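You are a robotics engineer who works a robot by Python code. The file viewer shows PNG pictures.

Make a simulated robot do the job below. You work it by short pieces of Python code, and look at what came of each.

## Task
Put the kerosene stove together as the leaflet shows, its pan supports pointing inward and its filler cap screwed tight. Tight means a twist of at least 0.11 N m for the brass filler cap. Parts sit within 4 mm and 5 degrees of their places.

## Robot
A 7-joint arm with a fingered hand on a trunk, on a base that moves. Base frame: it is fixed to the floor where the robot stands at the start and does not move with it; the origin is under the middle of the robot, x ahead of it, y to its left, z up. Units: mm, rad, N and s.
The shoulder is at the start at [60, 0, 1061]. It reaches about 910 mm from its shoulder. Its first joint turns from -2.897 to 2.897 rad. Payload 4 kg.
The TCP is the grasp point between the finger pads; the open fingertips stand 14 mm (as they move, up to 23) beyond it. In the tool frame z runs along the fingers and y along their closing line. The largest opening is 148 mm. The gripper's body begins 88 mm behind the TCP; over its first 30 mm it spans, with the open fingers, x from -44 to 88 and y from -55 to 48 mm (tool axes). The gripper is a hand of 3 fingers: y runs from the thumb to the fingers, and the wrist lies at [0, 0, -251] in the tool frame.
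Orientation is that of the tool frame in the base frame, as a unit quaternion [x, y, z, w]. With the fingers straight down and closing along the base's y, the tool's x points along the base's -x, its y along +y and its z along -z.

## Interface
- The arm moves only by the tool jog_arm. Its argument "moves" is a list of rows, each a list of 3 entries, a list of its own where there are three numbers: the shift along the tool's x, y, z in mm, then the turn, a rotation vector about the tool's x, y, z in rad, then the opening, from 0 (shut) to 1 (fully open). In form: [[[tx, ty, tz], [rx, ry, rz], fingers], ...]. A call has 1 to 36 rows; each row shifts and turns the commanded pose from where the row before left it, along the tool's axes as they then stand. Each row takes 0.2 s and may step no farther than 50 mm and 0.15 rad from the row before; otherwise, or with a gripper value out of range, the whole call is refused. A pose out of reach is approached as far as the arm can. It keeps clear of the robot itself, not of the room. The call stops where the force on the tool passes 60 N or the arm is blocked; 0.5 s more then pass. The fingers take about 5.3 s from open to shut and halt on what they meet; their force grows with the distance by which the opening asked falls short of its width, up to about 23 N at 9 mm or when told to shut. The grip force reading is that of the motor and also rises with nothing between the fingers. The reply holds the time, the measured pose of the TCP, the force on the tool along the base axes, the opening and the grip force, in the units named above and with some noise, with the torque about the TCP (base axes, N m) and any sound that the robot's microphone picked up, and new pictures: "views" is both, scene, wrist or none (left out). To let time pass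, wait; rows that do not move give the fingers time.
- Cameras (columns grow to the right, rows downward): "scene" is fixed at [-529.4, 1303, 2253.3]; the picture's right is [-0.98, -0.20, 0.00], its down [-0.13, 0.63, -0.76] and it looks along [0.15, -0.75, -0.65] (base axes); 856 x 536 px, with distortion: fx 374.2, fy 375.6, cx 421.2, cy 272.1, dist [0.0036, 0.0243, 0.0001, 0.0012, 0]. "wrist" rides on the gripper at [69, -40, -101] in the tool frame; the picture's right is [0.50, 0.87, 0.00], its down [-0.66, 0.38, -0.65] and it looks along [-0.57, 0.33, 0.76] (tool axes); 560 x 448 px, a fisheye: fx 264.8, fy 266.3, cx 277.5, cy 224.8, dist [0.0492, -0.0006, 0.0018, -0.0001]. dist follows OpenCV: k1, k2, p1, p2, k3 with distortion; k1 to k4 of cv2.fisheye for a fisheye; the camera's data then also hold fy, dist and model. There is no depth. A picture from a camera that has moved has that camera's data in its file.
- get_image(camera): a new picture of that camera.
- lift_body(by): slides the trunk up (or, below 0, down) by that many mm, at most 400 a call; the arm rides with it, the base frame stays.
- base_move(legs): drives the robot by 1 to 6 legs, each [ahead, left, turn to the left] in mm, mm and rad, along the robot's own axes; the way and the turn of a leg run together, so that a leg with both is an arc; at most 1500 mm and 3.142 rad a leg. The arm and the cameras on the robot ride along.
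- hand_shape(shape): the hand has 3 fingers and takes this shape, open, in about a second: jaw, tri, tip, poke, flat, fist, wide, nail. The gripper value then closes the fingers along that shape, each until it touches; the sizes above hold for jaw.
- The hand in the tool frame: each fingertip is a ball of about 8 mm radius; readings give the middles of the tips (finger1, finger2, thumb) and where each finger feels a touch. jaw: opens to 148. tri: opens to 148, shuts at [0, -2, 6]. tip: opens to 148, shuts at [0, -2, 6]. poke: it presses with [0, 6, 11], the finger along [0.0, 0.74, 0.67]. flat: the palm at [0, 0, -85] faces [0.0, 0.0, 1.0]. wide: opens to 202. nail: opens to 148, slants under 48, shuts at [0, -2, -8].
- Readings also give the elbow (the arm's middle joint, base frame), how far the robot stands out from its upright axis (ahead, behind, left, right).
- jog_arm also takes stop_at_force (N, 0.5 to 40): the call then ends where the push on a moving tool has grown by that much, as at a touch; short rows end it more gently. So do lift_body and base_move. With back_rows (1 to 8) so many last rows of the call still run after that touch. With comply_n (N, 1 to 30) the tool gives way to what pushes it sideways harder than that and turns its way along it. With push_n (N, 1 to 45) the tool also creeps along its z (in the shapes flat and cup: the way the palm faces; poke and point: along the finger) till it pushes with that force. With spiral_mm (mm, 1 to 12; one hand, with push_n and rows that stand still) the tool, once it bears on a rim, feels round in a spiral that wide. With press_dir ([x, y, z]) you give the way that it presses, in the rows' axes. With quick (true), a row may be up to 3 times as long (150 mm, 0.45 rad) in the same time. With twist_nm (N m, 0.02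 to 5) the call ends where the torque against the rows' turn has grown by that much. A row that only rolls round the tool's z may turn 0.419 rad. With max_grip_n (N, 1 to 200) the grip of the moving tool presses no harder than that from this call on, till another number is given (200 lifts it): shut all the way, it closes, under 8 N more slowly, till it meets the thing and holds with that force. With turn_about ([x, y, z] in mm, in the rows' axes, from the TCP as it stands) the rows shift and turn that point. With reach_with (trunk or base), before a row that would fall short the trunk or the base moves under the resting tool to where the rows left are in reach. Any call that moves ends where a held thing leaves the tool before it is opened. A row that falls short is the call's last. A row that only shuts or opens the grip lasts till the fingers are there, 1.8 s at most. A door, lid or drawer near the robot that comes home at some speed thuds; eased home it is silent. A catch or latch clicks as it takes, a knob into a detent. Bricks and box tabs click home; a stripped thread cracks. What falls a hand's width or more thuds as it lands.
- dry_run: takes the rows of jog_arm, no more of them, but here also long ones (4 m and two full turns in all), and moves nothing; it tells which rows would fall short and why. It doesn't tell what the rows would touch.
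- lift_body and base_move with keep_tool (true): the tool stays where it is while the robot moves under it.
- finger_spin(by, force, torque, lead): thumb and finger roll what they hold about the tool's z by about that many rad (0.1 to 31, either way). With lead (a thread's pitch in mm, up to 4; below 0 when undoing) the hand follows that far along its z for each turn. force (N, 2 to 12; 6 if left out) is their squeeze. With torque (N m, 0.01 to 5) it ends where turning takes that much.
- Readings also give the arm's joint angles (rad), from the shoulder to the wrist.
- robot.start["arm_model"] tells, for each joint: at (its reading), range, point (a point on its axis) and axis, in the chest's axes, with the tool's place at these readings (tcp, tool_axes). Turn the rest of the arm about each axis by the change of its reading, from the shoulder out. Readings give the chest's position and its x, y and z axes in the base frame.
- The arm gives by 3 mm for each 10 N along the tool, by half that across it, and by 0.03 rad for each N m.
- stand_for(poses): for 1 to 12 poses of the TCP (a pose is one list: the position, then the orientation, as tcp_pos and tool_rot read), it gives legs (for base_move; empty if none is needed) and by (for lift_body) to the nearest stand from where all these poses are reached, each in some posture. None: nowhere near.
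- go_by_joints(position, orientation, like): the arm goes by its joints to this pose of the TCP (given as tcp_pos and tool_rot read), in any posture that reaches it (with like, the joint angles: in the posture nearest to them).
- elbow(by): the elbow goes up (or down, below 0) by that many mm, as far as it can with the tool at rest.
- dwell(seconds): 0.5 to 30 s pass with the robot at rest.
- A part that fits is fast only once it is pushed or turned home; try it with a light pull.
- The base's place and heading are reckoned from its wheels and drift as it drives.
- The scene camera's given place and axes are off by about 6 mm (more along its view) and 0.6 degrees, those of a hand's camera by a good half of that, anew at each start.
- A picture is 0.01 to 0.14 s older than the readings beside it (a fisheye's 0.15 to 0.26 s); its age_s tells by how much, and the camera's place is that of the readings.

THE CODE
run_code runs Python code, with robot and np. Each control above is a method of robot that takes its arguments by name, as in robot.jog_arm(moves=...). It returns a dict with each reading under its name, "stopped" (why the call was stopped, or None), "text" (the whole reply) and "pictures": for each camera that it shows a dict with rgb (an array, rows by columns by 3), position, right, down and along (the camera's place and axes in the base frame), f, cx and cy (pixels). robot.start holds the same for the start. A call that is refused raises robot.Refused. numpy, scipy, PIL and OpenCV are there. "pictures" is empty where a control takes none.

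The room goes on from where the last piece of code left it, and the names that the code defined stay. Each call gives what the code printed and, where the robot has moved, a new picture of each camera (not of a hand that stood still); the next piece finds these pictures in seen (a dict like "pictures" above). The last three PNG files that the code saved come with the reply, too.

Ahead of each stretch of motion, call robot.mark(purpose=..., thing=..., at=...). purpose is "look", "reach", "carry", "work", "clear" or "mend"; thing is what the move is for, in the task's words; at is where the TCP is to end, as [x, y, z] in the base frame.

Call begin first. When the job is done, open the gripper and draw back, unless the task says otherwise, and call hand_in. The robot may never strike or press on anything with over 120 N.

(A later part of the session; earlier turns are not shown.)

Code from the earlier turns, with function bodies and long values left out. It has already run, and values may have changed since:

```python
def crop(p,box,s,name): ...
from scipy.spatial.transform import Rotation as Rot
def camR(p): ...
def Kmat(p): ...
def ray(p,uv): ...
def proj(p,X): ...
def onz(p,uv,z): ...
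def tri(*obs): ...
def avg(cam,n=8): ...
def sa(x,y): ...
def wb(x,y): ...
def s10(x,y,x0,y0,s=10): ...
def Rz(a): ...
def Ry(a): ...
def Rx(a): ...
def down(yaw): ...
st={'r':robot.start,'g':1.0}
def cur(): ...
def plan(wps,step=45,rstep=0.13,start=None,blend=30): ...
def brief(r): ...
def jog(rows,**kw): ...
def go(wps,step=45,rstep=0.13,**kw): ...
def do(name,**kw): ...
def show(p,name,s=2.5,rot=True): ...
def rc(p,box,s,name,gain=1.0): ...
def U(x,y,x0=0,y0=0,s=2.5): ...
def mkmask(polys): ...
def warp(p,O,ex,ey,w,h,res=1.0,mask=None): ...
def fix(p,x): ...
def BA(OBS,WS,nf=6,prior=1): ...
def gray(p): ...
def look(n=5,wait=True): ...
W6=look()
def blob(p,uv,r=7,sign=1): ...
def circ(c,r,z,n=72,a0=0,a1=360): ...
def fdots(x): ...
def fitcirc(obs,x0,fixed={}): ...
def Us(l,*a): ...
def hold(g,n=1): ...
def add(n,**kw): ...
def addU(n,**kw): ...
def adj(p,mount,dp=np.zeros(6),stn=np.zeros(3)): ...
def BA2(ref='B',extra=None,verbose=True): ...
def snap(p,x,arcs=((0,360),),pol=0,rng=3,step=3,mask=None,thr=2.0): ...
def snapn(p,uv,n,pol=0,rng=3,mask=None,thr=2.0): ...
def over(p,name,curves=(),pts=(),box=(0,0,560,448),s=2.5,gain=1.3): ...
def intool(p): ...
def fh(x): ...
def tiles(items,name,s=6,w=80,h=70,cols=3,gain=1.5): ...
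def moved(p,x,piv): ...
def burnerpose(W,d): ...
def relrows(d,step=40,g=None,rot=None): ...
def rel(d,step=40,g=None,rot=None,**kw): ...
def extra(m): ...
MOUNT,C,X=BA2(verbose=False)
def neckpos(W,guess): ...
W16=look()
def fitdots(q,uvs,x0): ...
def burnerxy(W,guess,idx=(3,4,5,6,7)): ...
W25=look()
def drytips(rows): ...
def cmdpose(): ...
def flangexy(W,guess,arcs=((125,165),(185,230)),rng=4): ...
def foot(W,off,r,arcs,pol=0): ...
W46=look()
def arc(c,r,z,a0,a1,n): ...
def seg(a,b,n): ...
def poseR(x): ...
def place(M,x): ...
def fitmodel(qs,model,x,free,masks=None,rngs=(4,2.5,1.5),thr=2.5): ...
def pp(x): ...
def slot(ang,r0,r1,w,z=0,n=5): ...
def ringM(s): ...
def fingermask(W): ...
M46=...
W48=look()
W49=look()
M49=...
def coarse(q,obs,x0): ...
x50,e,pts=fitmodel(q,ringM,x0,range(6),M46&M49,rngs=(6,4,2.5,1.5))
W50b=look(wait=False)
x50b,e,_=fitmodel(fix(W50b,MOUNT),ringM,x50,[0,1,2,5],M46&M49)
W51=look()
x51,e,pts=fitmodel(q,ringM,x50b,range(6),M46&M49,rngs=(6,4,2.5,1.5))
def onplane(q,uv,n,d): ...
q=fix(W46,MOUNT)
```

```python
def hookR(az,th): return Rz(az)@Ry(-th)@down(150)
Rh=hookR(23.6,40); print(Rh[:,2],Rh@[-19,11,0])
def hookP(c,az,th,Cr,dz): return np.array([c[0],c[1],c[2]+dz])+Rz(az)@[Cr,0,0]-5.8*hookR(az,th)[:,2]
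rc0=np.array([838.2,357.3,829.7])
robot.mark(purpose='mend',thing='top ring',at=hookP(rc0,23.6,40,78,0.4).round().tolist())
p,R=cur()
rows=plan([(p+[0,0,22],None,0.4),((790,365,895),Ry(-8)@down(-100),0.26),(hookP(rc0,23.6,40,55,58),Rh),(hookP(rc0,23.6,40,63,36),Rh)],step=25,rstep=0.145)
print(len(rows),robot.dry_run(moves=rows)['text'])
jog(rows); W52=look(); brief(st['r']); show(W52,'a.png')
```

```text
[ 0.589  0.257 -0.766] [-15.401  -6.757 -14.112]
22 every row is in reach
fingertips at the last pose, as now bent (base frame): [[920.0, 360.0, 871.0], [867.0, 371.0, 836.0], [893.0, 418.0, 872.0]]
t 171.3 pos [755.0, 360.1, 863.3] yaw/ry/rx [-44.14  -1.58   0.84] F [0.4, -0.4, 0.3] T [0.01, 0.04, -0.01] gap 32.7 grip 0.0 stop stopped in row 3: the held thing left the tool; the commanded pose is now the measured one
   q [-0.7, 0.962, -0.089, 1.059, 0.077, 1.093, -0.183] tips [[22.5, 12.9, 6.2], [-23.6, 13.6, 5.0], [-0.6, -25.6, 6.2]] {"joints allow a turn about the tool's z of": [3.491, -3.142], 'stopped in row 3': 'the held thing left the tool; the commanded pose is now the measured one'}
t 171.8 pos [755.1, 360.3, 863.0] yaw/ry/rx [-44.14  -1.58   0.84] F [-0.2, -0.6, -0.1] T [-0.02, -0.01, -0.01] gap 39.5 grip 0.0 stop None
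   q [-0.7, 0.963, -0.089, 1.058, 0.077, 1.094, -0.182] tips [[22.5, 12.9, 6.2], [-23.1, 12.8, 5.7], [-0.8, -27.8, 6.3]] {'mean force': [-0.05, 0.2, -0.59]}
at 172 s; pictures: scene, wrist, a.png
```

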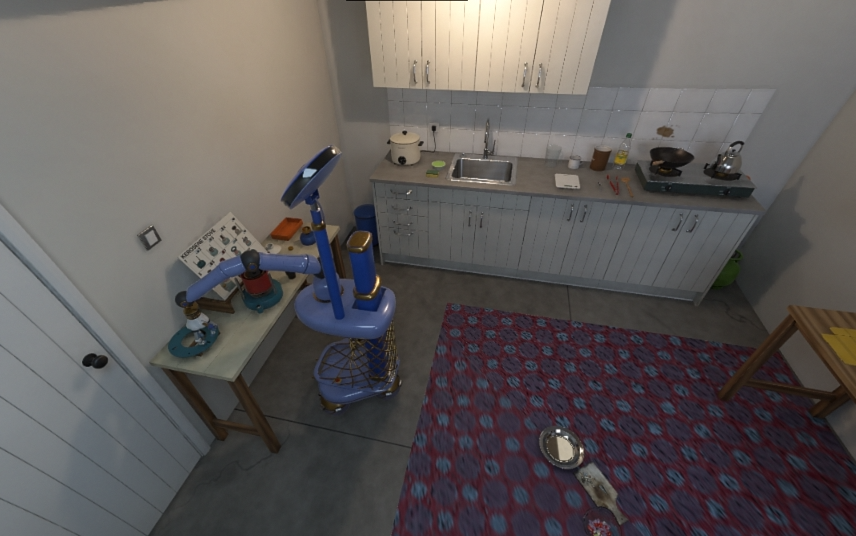

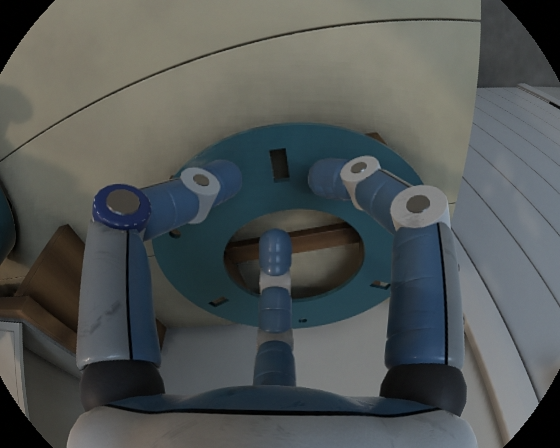

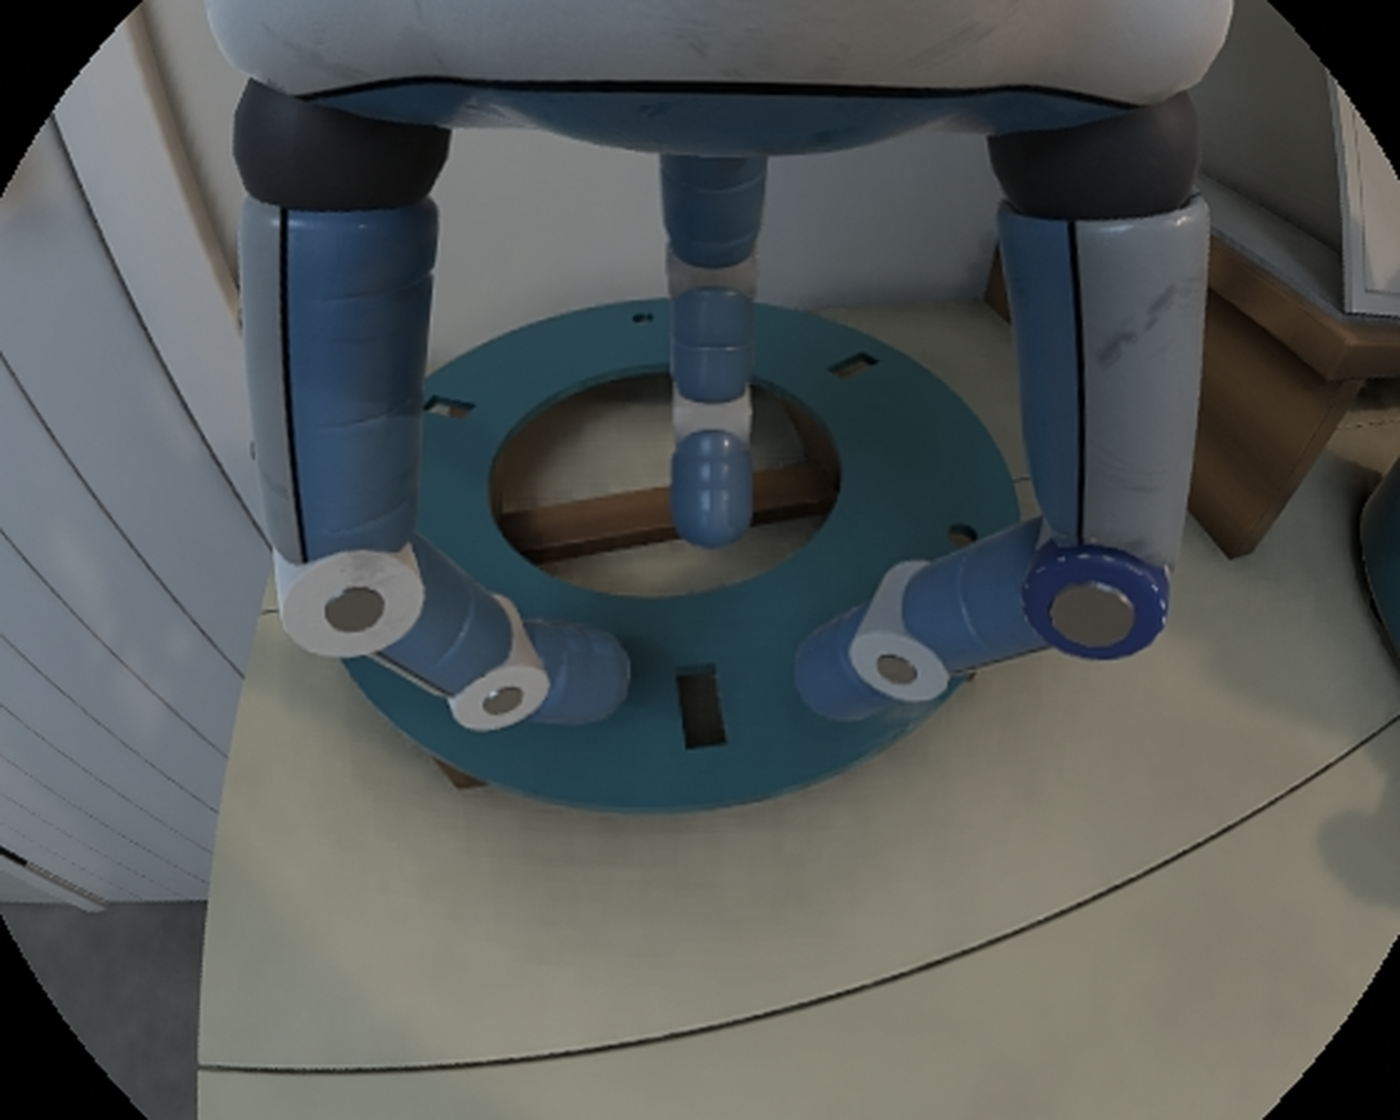

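```python
go([((800,367,890),Ry(-10)@down(-105),0.26),(hookP(rc0,23.6,40,60,42),Rh),(hookP(rc0,23.6,40,63,32),Rh)],step=25,rstep=0.145)
W52=look(); brief(st['r']); show(W52,'a.png')
```

```text
t 176.1 pos [892.2, 381.1, 865.2] yaw/ry/rx [179.67 -35.92  18.4 ] F [0.6, -0.3, 0.0] T [-0.01, -0.04, 0.0] gap 39.5 grip 0.0 stop None
   q [-0.881, 1.021, -0.499, 1.246, 0.719, 0.312, 1.813] tips [[22.5, 12.9, 6.2], [-23.1, 12.8, 5.7], [-0.8, -27.8, 6.3]] {"joints allow a turn about the tool's z of": [1.396, -6.109]}
t 176.6 pos [892.0, 381.2, 865.3] yaw/ry/rx [179.78 -35.8   18.44] F [-0.8, -0.6, -0.1] T [0.02, -0.02, 0.01] gap 39.5 grip 0.0 stop None
   q [-0.881, 1.021, -0.499, 1.248, 0.719, 0.312, 1.813] tips [[22.5, 12.9, 6.2], [-23.1, 12.8, 5.7], [-0.8, -27.8, 6.3]] {'mean force': [0.07, -0.01, 0.22]}
at 177 s; pictures: scene, wrist, a.png
```

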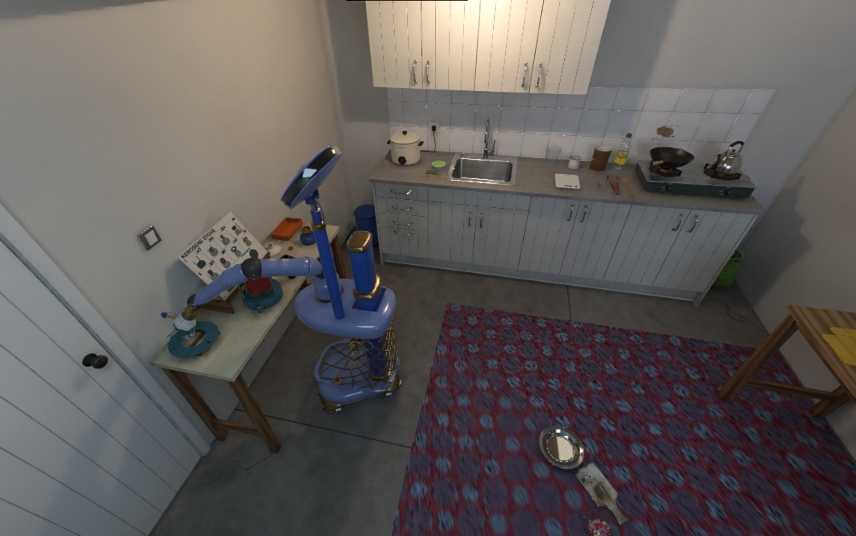

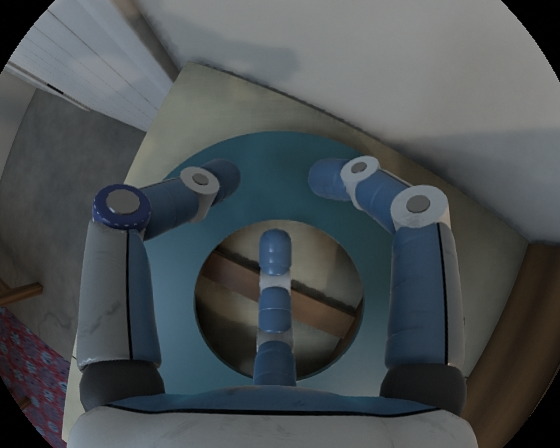

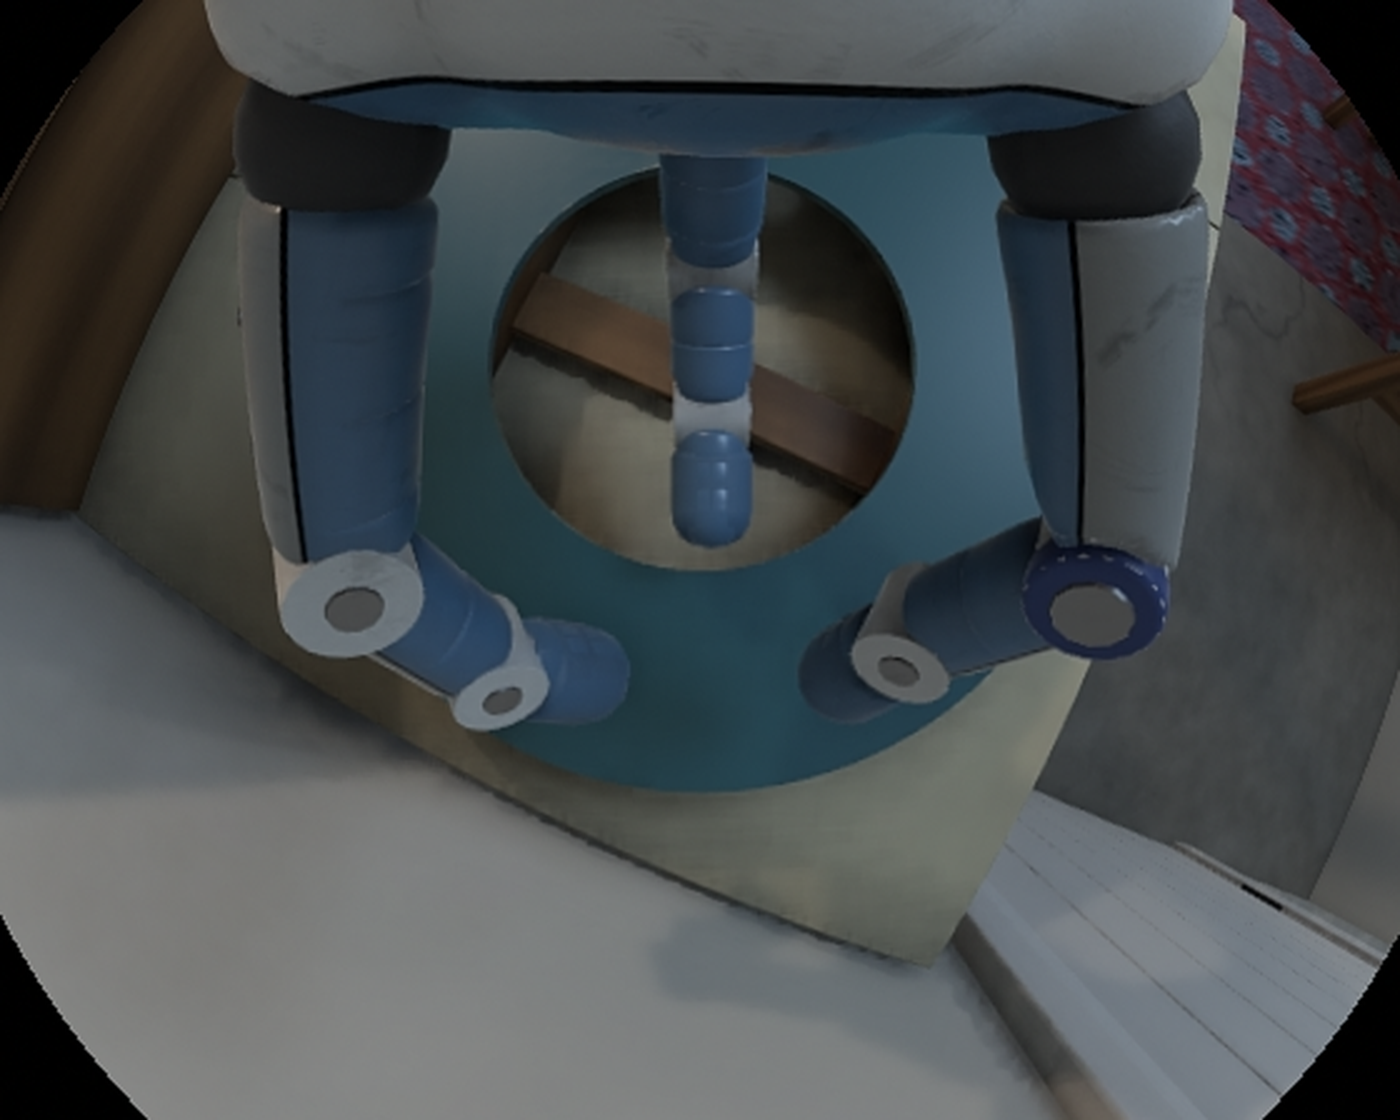

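```python
MH=mkmask([[(195,0),(1245,0),(1215,130),(1000,150),(775,170),(760,530),(712,558),(663,530),(652,170),(450,150),(220,130)],
 [(225,90),(455,120),(445,250),(428,530),(520,605),(600,615),(640,660),(620,720),(480,740),(300,650),(265,560)],
 [(980,120),(1220,100),(1190,550),(1170,640),(1100,668),(1030,660),(950,695),(850,730),(790,700),(795,640),(890,555),(1025,510),(990,240)]])
def ringM2(s):  # body x points through the hooked hole; the camera stands over r=70
    ro,ri,th,rh,R_=s
    return np.vstack([arc((0,0),ro,0,-110,110,70),arc((0,0),ri,0,-35,35,20),arc((0,0),ri,-th,55,305,50),arc((R_,0),rh,0,-150,150,14)])
q=fix(W52,MOUNT); x52,e,_=fitmodel(q,lambda s:ringM2(s)[:140],[838.2,357.3,829.7,0,0,0.4,111,55.6,4,4.4,93.5],[0,1,2,3,4],MH); print(pp(x52),e)
AZ=-6.4; Rh=hookR(AZ,40)
go([(hookP(rc0,AZ,40,63,24),Rh)],step=12,rstep=0.14)
r=go([(hookP(rc0,AZ,40,63,3),Rh)],step=4,stop_at_force=5)
W53=look(); brief(st['r']); q=fix(W53,MOUNT)
x53,e,pts=fitmodel(q,ringM2,[838.2,357.3,829.7,0,0,np.radians(AZ),111,55.6,4,4.4,93.5],[0,1,2,3,4,5,9,10],MH,rngs=(6,4,2.5,1.5)); print(pp(x53),e)
def tipsin(x): 
    t,R=cur(); return np.array([poseR(x).T@(t+R@v-x[:3]) for v in st['r']['fingertips']]).round(1)
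print(tipsin(x53)); over(q,'a.png',[place(ringM2(x53[6:]),x53)[0]],pts,gain=1.6)
```

```text
[838.11 353.27 833.09  -0.89   0.75  22.92 111.    55.6    4.     4.4   93.5 ] 0.11106344253151035
t 177.9 pos [896.4, 349.9, 859.4] yaw/ry/rx [141.49 -39.61  -4.98] F [0.2, 0.0, -0.4] T [0.0, 0.0, 0.03] gap 39.4 grip 0.1 stop None
   q [-1.138, 1.293, -1.04, 1.094, 0.716, 0.616, 2.63] tips [[22.5, 12.9, 6.2], [-23.1, 12.8, 5.7], [-0.8, -27.8, 6.3]] {"joints allow a turn about the tool's z of": [0.524, -6.283]}
t 179.4 pos [897.0, 348.4, 836.3] yaw/ry/rx [141.5  -39.8   -5.56] F [0.5, 0.1, 0.7] T [0.01, 0.0, 0.01] gap 39.4 grip 0.0 stop None
   q [-1.133, 1.335, -1.033, 1.079, 0.717, 0.593, 2.649] tips [[22.5, 12.9, 6.2], [-23.1, 12.8, 5.7], [-0.8, -27.8, 6.3]] {"joints allow a turn about the tool's z of": [0.524, -6.283]}
t 179.9 pos [896.9, 348.7, 836.0] yaw/ry/rx [141.75 -39.72  -5.32] F [1.1, 0.0, 0.2] T [0.02, 0.01, -0.03] gap 39.4 grip 0.0 stop None
   q [-1.131, 1.337, -1.033, 1.079, 0.717, 0.593, 2.649] tips [[22.5, 12.9, 6.2], [-23.1, 12.8, 5.7], [-0.8, -27.8, 6.3]] {'mean force': [-0.27, 0.3, -0.57]}
[838.39 353.3  831.95   0.09   1.58  -6.2  111.    55.6    4.     4.47  93.02] 0.278309073399319
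[[ 72.3 -20.7   9.7]
 [ 42.6   2.3 -16.1]
 [ 72.6  26.2   9.8]]
at 180 s; pictures: scene, wrist, a.png
```

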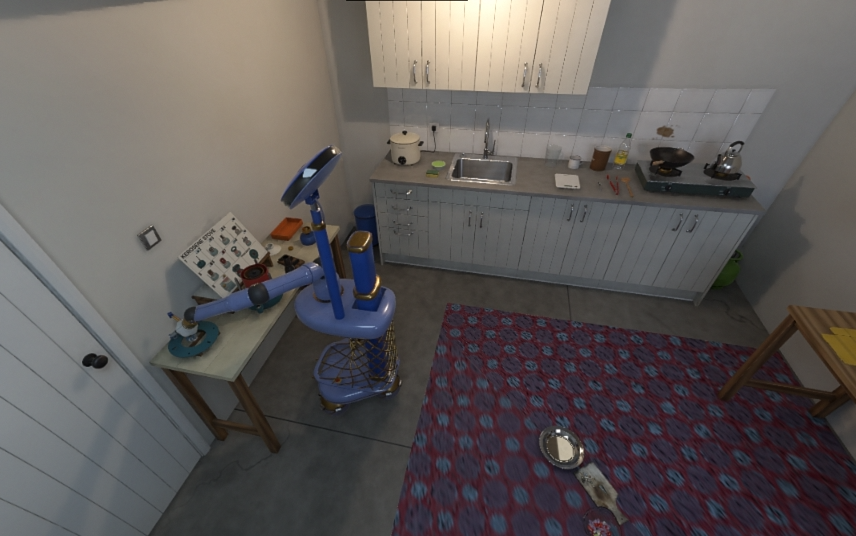

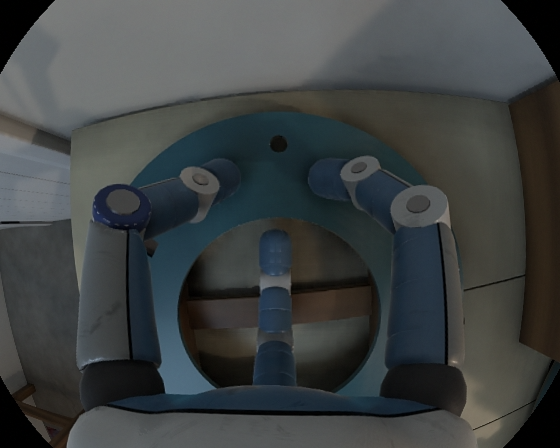

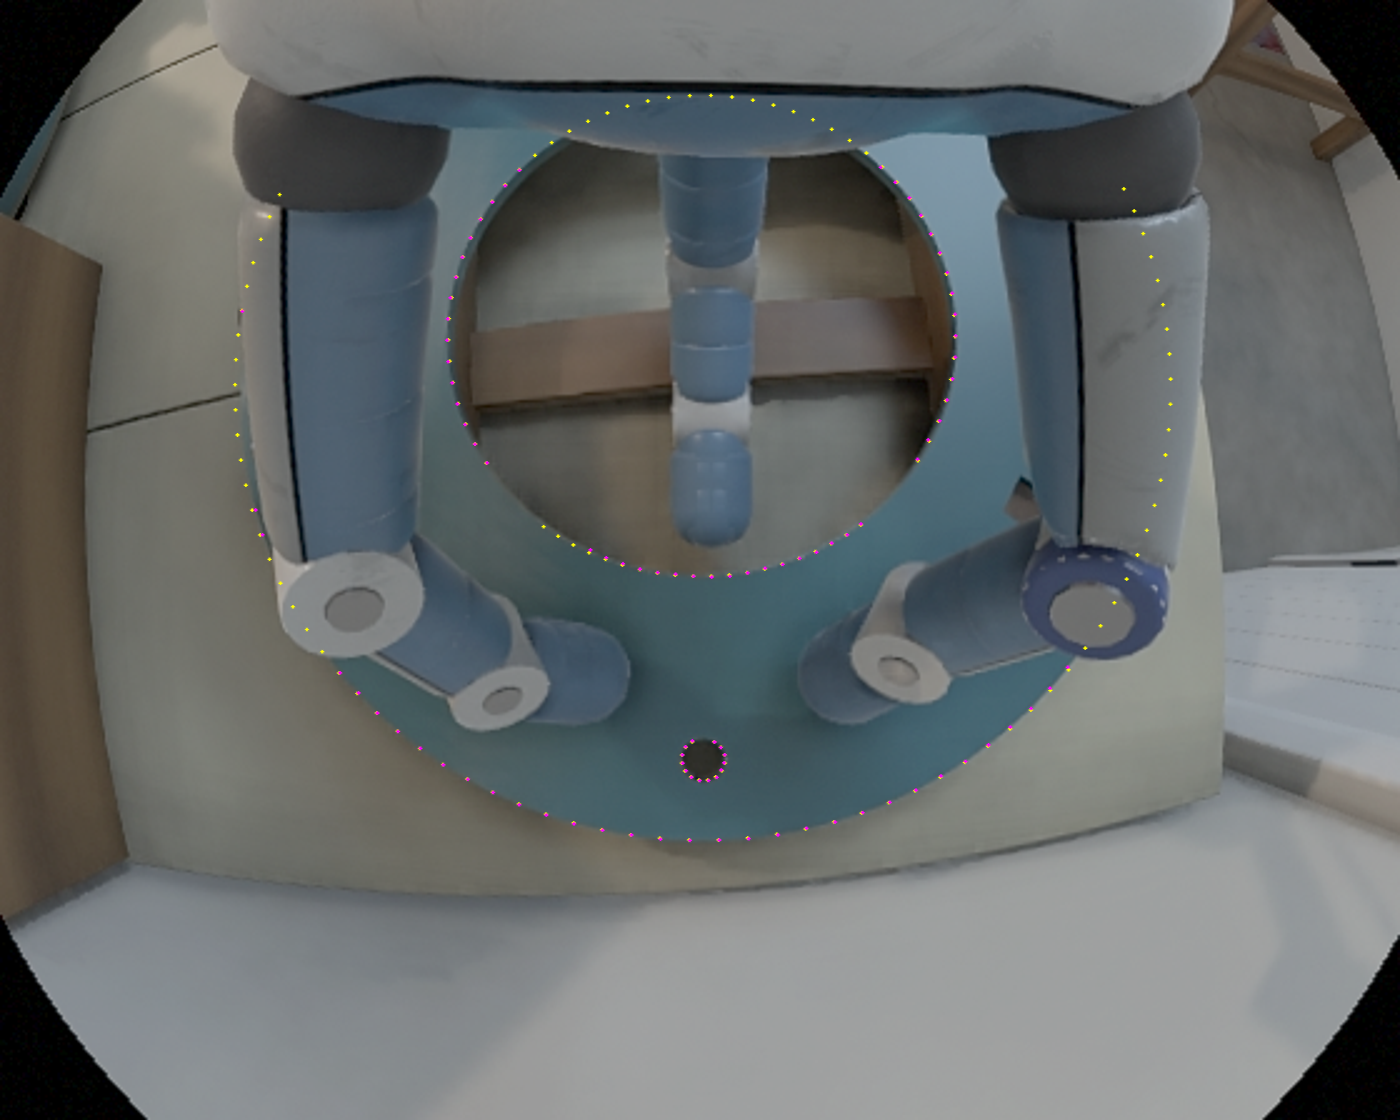

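```python
print(st['r']['elbow'])
d=Rz(AZ)@[16,-0.5,-0.5]
r=rel(d,4,stop_at_force=5)
jog(hold(0.20,2))
W54=look(); brief(st['r']); q=fix(W54,MOUNT)
x54,e,pts=fitmodel(q,ringM2,x53,range(6),MH,rngs=(6,4,2.5,1.5)); print(pp(x54),e)
print(tipsin(x54)); over(q,'a.png',[place(ringM2(x54[6:]),x54)[0]],pts,gain=1.6)
```

```text
[437.9, 274.8, 1120.0]
t 181.3 pos [912.9, 348.6, 836.5] yaw/ry/rx [141.7  -39.68  -5.45] F [0.6, 0.7, -0.6] T [0.02, 0.01, 0.02] gap 39.4 grip 0.0 stop None
   q [-1.079, 1.365, -1.038, 0.988, 0.712, 0.628, 2.665] tips [[22.5, 12.9, 6.2], [-23.1, 12.8, 5.7], [-0.8, -27.8, 6.3]] {"joints allow a turn about the tool's z of": [0.524, -6.283]}
t 182.6 pos [913.0, 348.4, 836.5] yaw/ry/rx [141.35 -39.65  -5.69] F [0.0, 0.4, -0.2] T [0.02, -0.04, 0.01] gap 30.3 grip 0.2 stop None
   q [-1.079, 1.365, -1.038, 0.99, 0.712, 0.625, 2.663] tips [[23.9, 13.8, 8.2], [-20.6, 12.3, 6.1], [-0.2, -25.7, 7.1]] {'mean force': [-0.09, -0.39, -0.64], "joints allow a turn about the tool's z of": [0.524, -6.283]}
t 183.1 pos [912.9, 348.4, 836.4] yaw/ry/rx [141.39 -39.68  -5.56] F [-0.6, 0.4, -0.6] T [0.02, -0.01, 0.05] gap 30.3 grip 0.1 stop None
   q [-1.079, 1.365, -1.038, 0.99, 0.712, 0.627, 2.663] tips [[20.0, 11.9, 6.0], [-20.0, 11.9, 5.9], [0.4, -22.8, 5.9]] {'mean force': [-0.3, 0.44, -0.04]}
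[840.34 352.34 833.62   0.28   1.7   -5.85 111.    55.6    4.     4.47  93.02] 0.20454017565414193
[[ 84.7 -17.    8.1]
 [ 59.    3.3 -14.9]
 [ 85.4  22.9   8.3]]
at 183 s; pictures: scene, wrist, a.png
```

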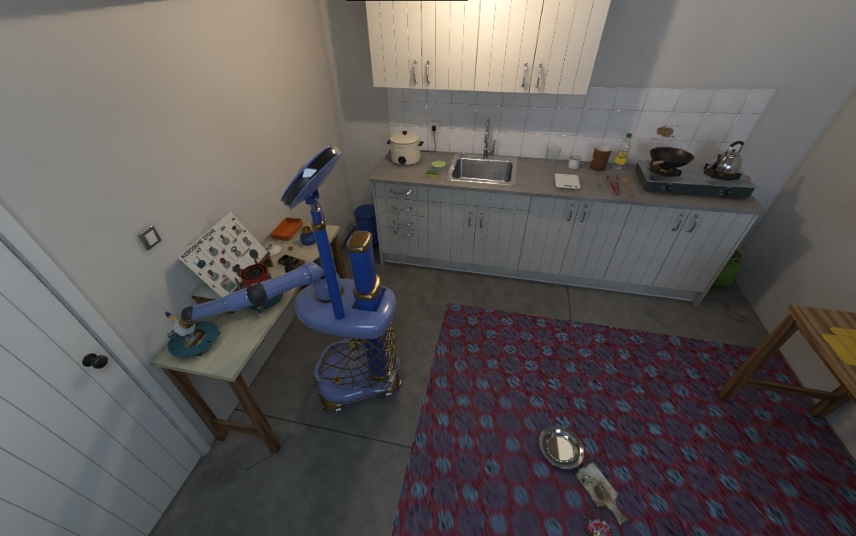

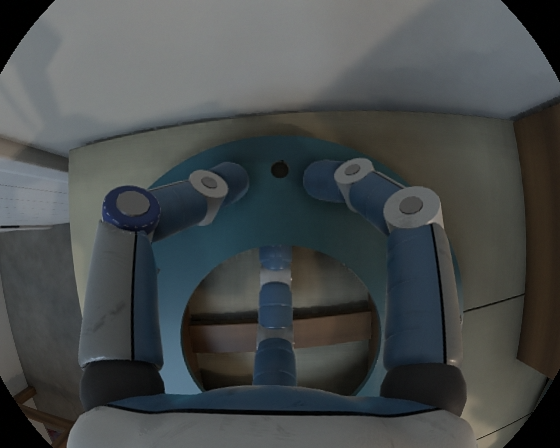

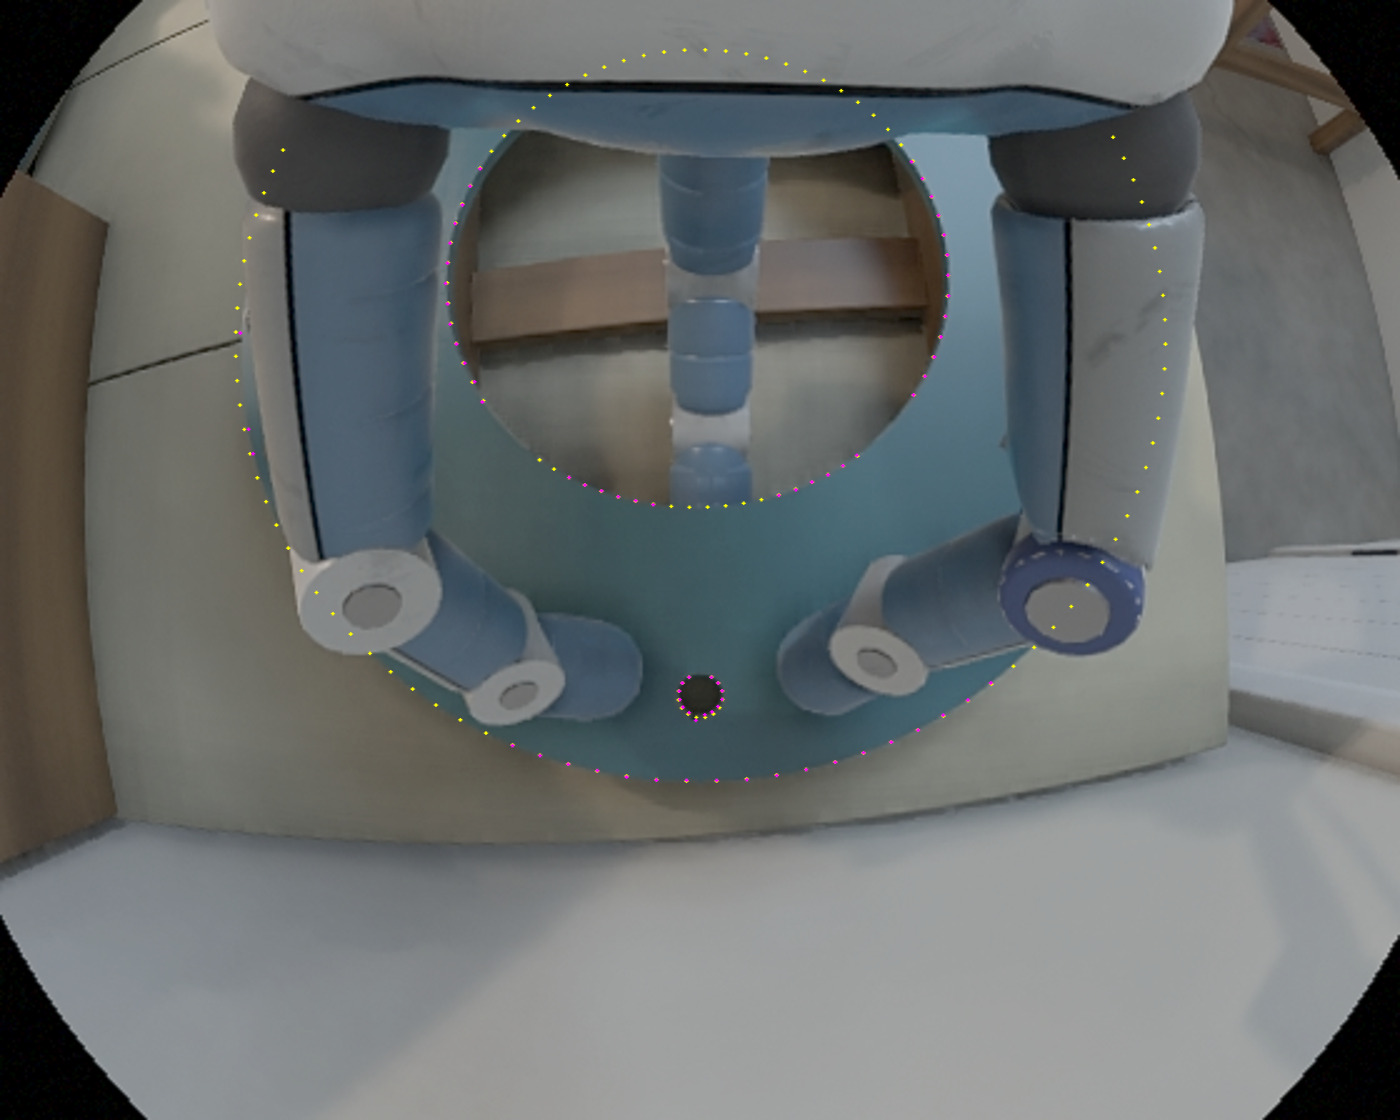

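```python
jog(relrows(Rz(AZ)@[1.2,0,0.8])+hold(0.17,2))
robot.mark(purpose='carry',thing='top ring',at=[706,70,1012])
r=rel((0,0,13),3)
W55=look(); brief(st['r']); q=fix(W55,MOUNT); x0=x54.copy(); x0[2]+=12
x55,e,pts=fitmodel(q,ringM2,x0,range(6),MH,rngs=(8,6,4,2.5,1.5)); print(pp(x55),e)
print(tipsin(x55)); over(q,'a.png',[place(ringM2(x55[6:]),x55)[0]],pts,gain=1.6)
```

```text
t 184.5 pos [916.0, 349.4, 836.4] yaw/ry/rx [141.5  -39.8   -5.56] F [-0.3, 0.6, -0.3] T [-0.01, 0.02, 0.0] gap 25.5 grip 0.1 stop None
   q [-1.077, 1.367, -1.04, 0.984, 0.71, 0.628, 2.665] tips [[22.2, 13.1, 8.2], [-18.9, 11.3, 6.8], [-0.6, -21.4, 5.5]] {'mean force': [-0.13, -0.01, -1.19], 'touch': [[19.4, 17.3, 16.9], [-16.2, 9.6, -0.8], None], "joints allow a turn about the tool's z of": [0.349, -6.283]}
t 186.1 pos [914.7, 348.5, 847.8] yaw/ry/rx [141.39 -39.83  -5.88] F [-0.9, -0.5, -1.5] T [0.0, -0.11, 0.01] gap 24.9 grip 0.1 stop None
   q [-1.082, 1.346, -1.047, 0.995, 0.703, 0.639, 2.66] tips [[17.3, 9.2, 5.5], [-19.8, 10.9, 6.4], [0.2, -20.0, 6.0]] {'touch': [[14.6, 12.8, 14.5], [-19.0, 9.6, -0.1], [-4.6, -22.4, 14.9]], "joints allow a turn about the tool's z of": [0.524, -6.283]}
t 186.7 pos [915.0, 348.8, 847.9] yaw/ry/rx [141.4  -40.04  -5.68] F [-1.7, -0.2, -2.0] T [-0.06, -0.1, 0.01] gap 24.7 grip 0.1 stop None
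   q [-1.082, 1.347, -1.047, 0.993, 0.703, 0.639, 2.662] tips [[17.3, 9.2, 5.5], [-19.4, 10.9, 7.4], [0.2, -20.0, 6.0]] {'mean force': [-0.33, -0.19, -2.25], 'touch': [[15.4, 12.9, 14.5], [-18.7, 10.7, -0.2], [-5.0, -22.3, 14.8]]}
[840.88 352.23 839.81   0.08  -2.07  -5.37 111.    55.6    4.     4.47  93.02] 0.19496650137409566
[[ 85.6 -13.3   7.7]
 [ 61.5   3.9 -14.2]
 [ 86.4  20.5   6.9]]
at 187 s; pictures: scene, wrist, a.png
```

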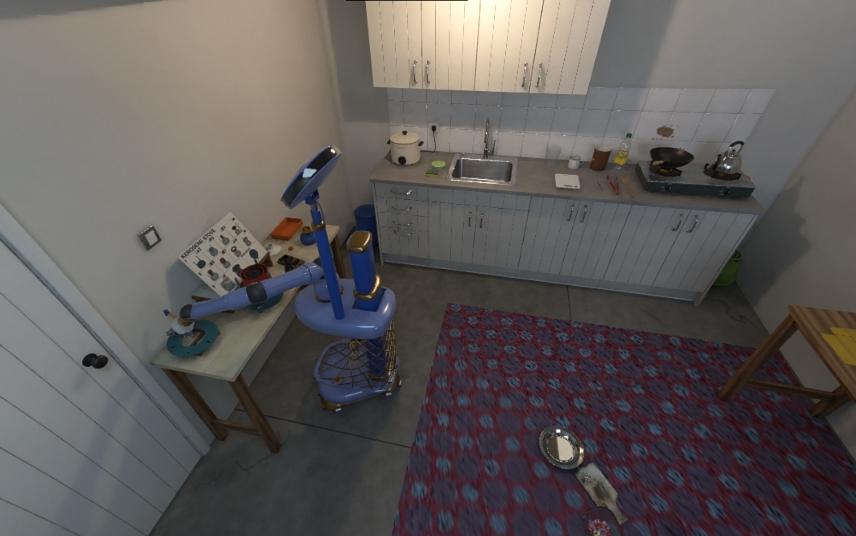

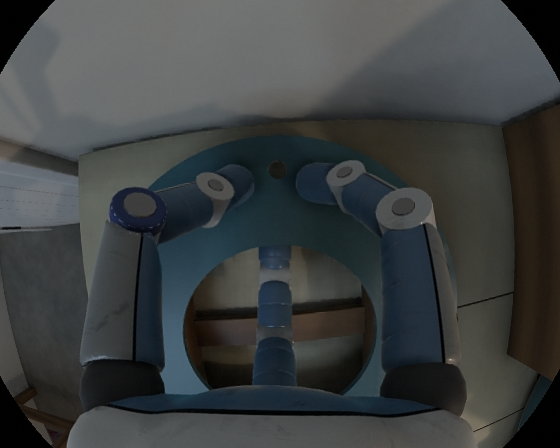

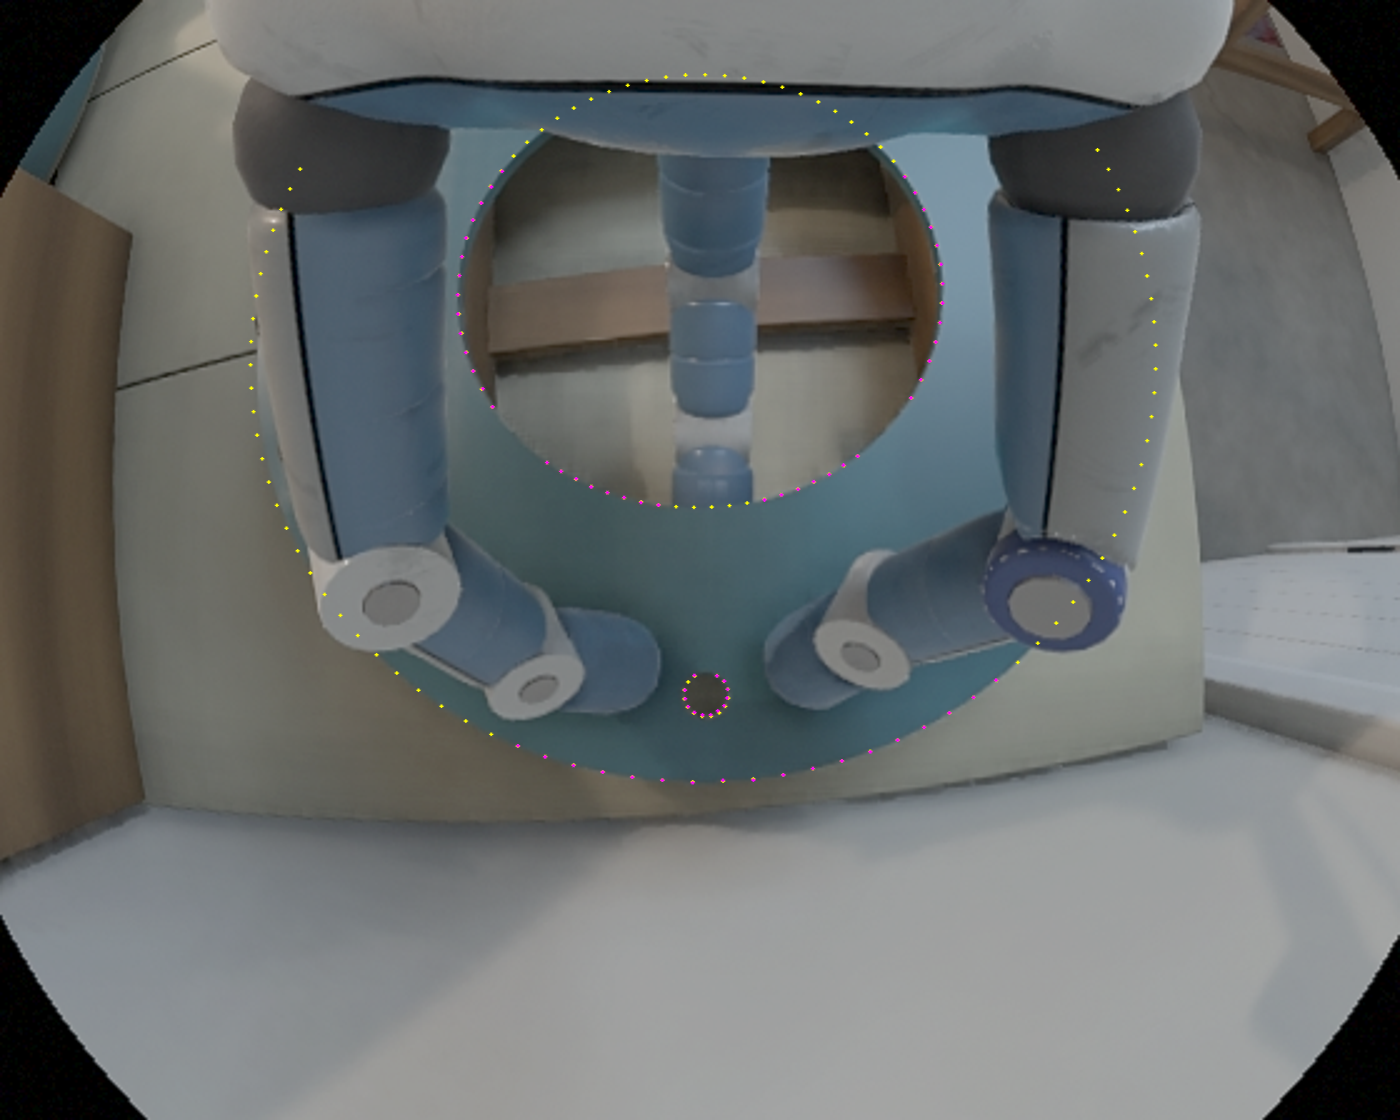

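```python
r=rel((0,0,15),3)
W56=look(); brief(st['r']); q=fix(W56,MOUNT); x0=x55.copy(); x0[2]+=14
x56,e,pts=fitmodel(q,ringM2,x0,range(6),MH,rngs=(8,6,4,2.5,1.5)); print(pp(x56),e); print(tipsin(x56))
st['r']=robot.dwell(seconds=1.0); W57=look(wait=False); q=fix(W57,MOUNT)
x57,e,pts=fitmodel(q,ringM2,x56,range(6),MH); print(pp(x57),e); print(tipsin(x57)); brief(st['r'])
```

```text
t 188.3 pos [915.9, 349.6, 865.1] yaw/ry/rx [141.49 -40.26  -5.74] F [0.4, 0.3, -2.8] T [-0.02, -0.2, 0.0] gap 26.0 grip 0.0 stop None
   q [-1.086, 1.321, -1.054, 0.995, 0.695, 0.656, 2.653] tips [[17.3, 9.2, 5.5], [-18.7, 10.5, 5.5], [-0.8, -21.3, 6.1]] {'touch': [[13.3, 13.1, 15.1], [-18.0, 9.6, 0.3], [-5.6, -22.5, 14.5]], "joints allow a turn about the tool's z of": [0.524, -6.283]}
t 188.9 pos [916.4, 349.7, 864.9] yaw/ry/rx [141.49 -40.26  -5.74] F [-0.4, -0.5, -2.4] T [0.01, -0.23, -0.02] gap 25.6 grip 0.0 stop None
   q [-1.082, 1.323, -1.054, 0.991, 0.695, 0.658, 2.655] tips [[17.3, 9.2, 5.5], [-18.7, 10.5, 5.5], [-0.3, -20.8, 6.2]] {'mean force': [-0.37, -0.65, -2.7], 'touch': [[13.1, 13.7, 14.3], [-18.1, 9.9, 0.2], [-5.1, -22.2, 14.9]]}
[841.44 351.47 856.63   0.97  -1.53  -4.92 111.    55.6    4.     4.47  93.02] 0.1298468413705737
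[[ 86.1 -12.1   9. ]
 [ 61.9   5.  -11.5]
 [ 87.3  22.7   7.5]]
[841.83 350.81 858.02   0.67  -0.52  -4.37 111.    55.6    4.     4.47  93.02] 0.21425226928437108
[[ 85.4 -12.3   9.1]
 [ 62.7   5.2 -12.3]
 [ 86.6  22.2   7.8]]
t 190.1 pos [916.4, 349.7, 865.0] yaw/ry/rx [141.49 -40.26  -5.74] F [0.2, -0.1, -3.0] T [-0.03, -0.22, 0.07] gap 25.6 grip 0.1 stop None
   q [-1.082, 1.323, -1.054, 0.991, 0.695, 0.658, 2.655] tips [[17.3, 9.2, 5.5], [-18.4, 10.2, 6.6], [-0.4, -20.5, 6.0]] {'mean force': [0.26, -0.07, -3.04], 'touch': [[14.6, 13.9, 15.0], [-16.9, 9.0, 0.4], [-5.3, -23.1, 15.4]]}
at 190 s; pictures: scene, wrist
```

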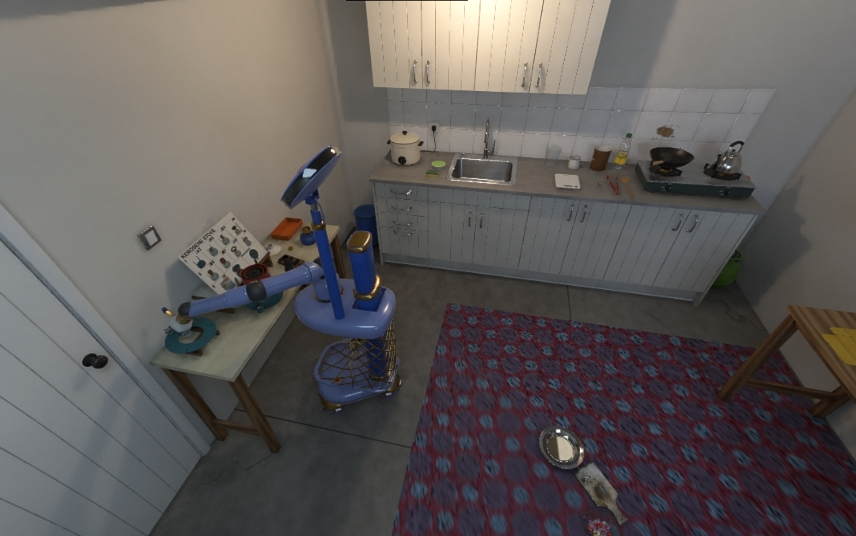

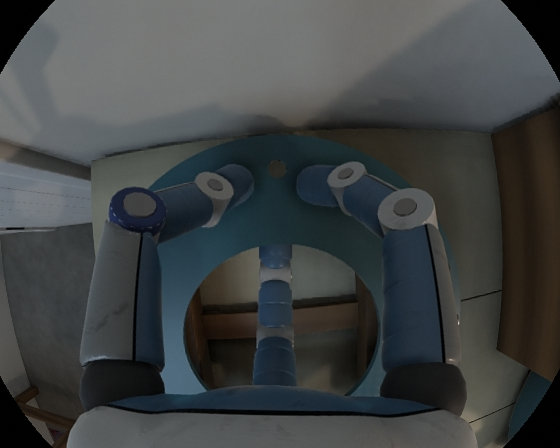

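```python
x=x57
for k in range(2):
    st['r']=robot.dwell(seconds=1.0); W57=look(wait=False); q=fix(W57,MOUNT)
    x,e,pts=fitmodel(q,ringM2,x,range(6),MH); print(pp(x),e); print(tipsin(x)); print(st['r']['finger_gap'])
x57=x
```

```text
[842.1  350.18 858.84   1.64   0.18  -3.91 111.    55.6    4.     4.47  93.02] 0.20393684883439905
[[ 84.4 -12.4   9.1]
 [ 62.5   5.1 -12.5]
 [ 86.4  22.2   7.7]]
24.6
[841.98 349.36 855.82   0.39  -2.21  -3.42 111.    55.6    4.     4.47  93.02] 0.19431293735182625
[[ 85.  -14.    9. ]
 [ 61.9   4.9 -12.9]
 [ 87.   22.2   7.5]]
25.4
at 192 s; pictures: scene, wrist
```

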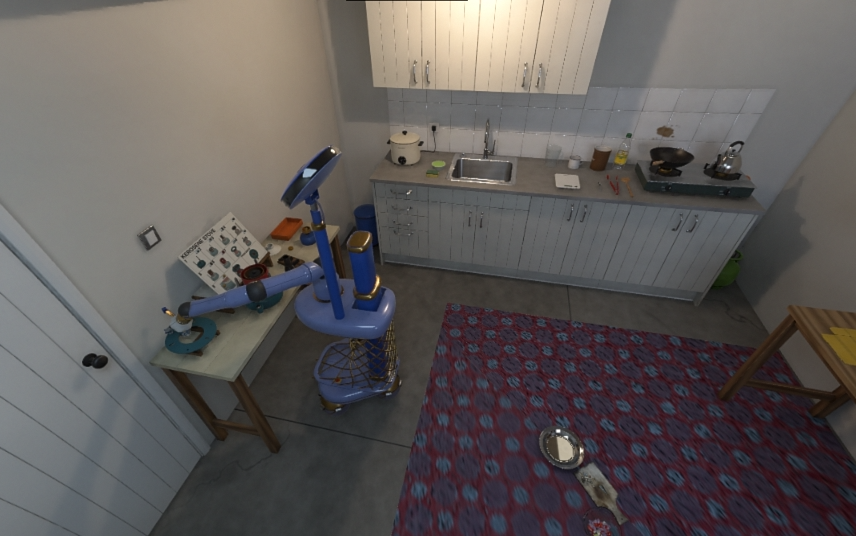

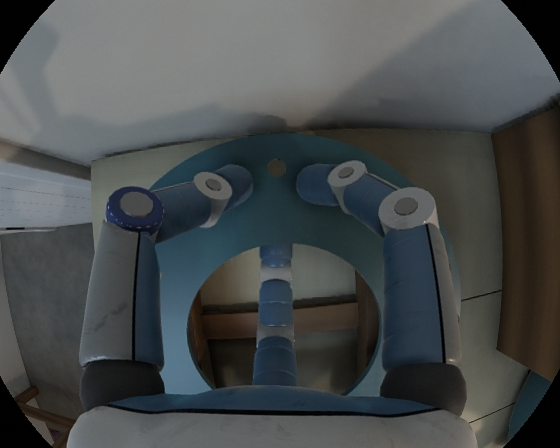

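```python
def ringtcp(c,az,th=39): return (hookP(np.array(c,float),az,th,78,0.8),hookR(az,th))
wps=[ringtcp((836,355,885),-4),ringtcp((810,350,955),6),ringtcp((735,280,1030),24),ringtcp((678,120,1058),42),ringtcp((664,14,1050),49),ringtcp((664,10,1032),49)]
rows=plan(wps,step=26); print(len(rows),robot.dry_run(moves=rows)['text'])
jog(rows); W58=look(); brief(st['r']); print(st['r']['elbow'])
def carry(x,W0_,W1_):
    t0,R0_=W0_['tcp']; t1,R1_=W1_['tcp']; D=R1_@R0_.T; y=x.copy(); y[:3]=t1+D@(x[:3]-t0); R=D@poseR(x)
    z=R[:,2]; v=np.cross([0,0,1],z); y[3:5]=(v/np.linalg.norm(v)*np.arcsin(np.linalg.norm(v)))[:2]
    M=Rot.from_rotvec([y[3],y[4],0]).as_matrix().T@R; y[5]=np.arctan2(M[1,0],M[0,0]); return y
q=fix(W58,MOUNT); x58,e,pts=fitmodel(q,ringM2,carry(x57,W57,W58),range(6),MH,rngs=(8,6,4,2.5,1.5)); print(pp(x58),e); print(tipsin(x58))
over(q,'a.png',[place(ringM2(x58[6:]),x58)[0]],pts,gain=1.6)
```

```text
20 every row is in reach
fingertips at the last pose, as now bent (base frame): [[733.0, 62.0, 1041.0], [705.0, 56.0, 1020.0], [706.0, 86.0, 1041.0]]
t 196.6 pos [711.9, 63.3, 1040.6] yaw/ry/rx [-154.14  -24.35   31.35] F [-0.4, 0.3, -1.8] T [0.13, -0.09, 0.0] gap 26.7 grip 3.9 stop None
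   q [-0.63, 0.082, -0.787, 2.133, 0.948, 0.789, 0.456] tips [[14.3, 6.7, 4.2], [-20.7, 12.0, 6.3], [0.3, -18.4, 4.6]] {'touch': [[9.7, 9.5, 12.7], [-19.4, 10.9, 1.7], [-5.1, -20.1, 13.9]], "joints allow a turn about the tool's z of": [2.618, -3.491]}
t 197.1 pos [710.4, 64.4, 1038.7] yaw/ry/rx [-154.2   -24.28   31.21] F [0.5, 0.1, -1.5] T [0.16, -0.08, -0.01] gap 26.7 grip 3.8 stop None
   q [-0.63, 0.084, -0.787, 2.133, 0.946, 0.787, 0.457] tips [[14.6, 7.5, 3.4], [-20.7, 12.0, 6.3], [0.3, -18.4, 4.6]] {'mean force': [0.19, -0.33, -2.42], 'touch': [[10.7, 11.0, 13.3], [-18.9, 11.1, 1.4], [-5.2, -20.1, 14.1]]}
[330.0, -1.4, 1393.1]
[ 667.64    5.26 1025.92    4.35   -3.32   50.88  111.     55.6     4.      4.47   93.02] 0.1516895552924374
[[ 82.6  -9.9   7.9]
 [ 57.2   4.6 -12.6]
 [ 84.7  19.6   7. ]]
at 197 s; pictures: scene, wrist, a.png
```

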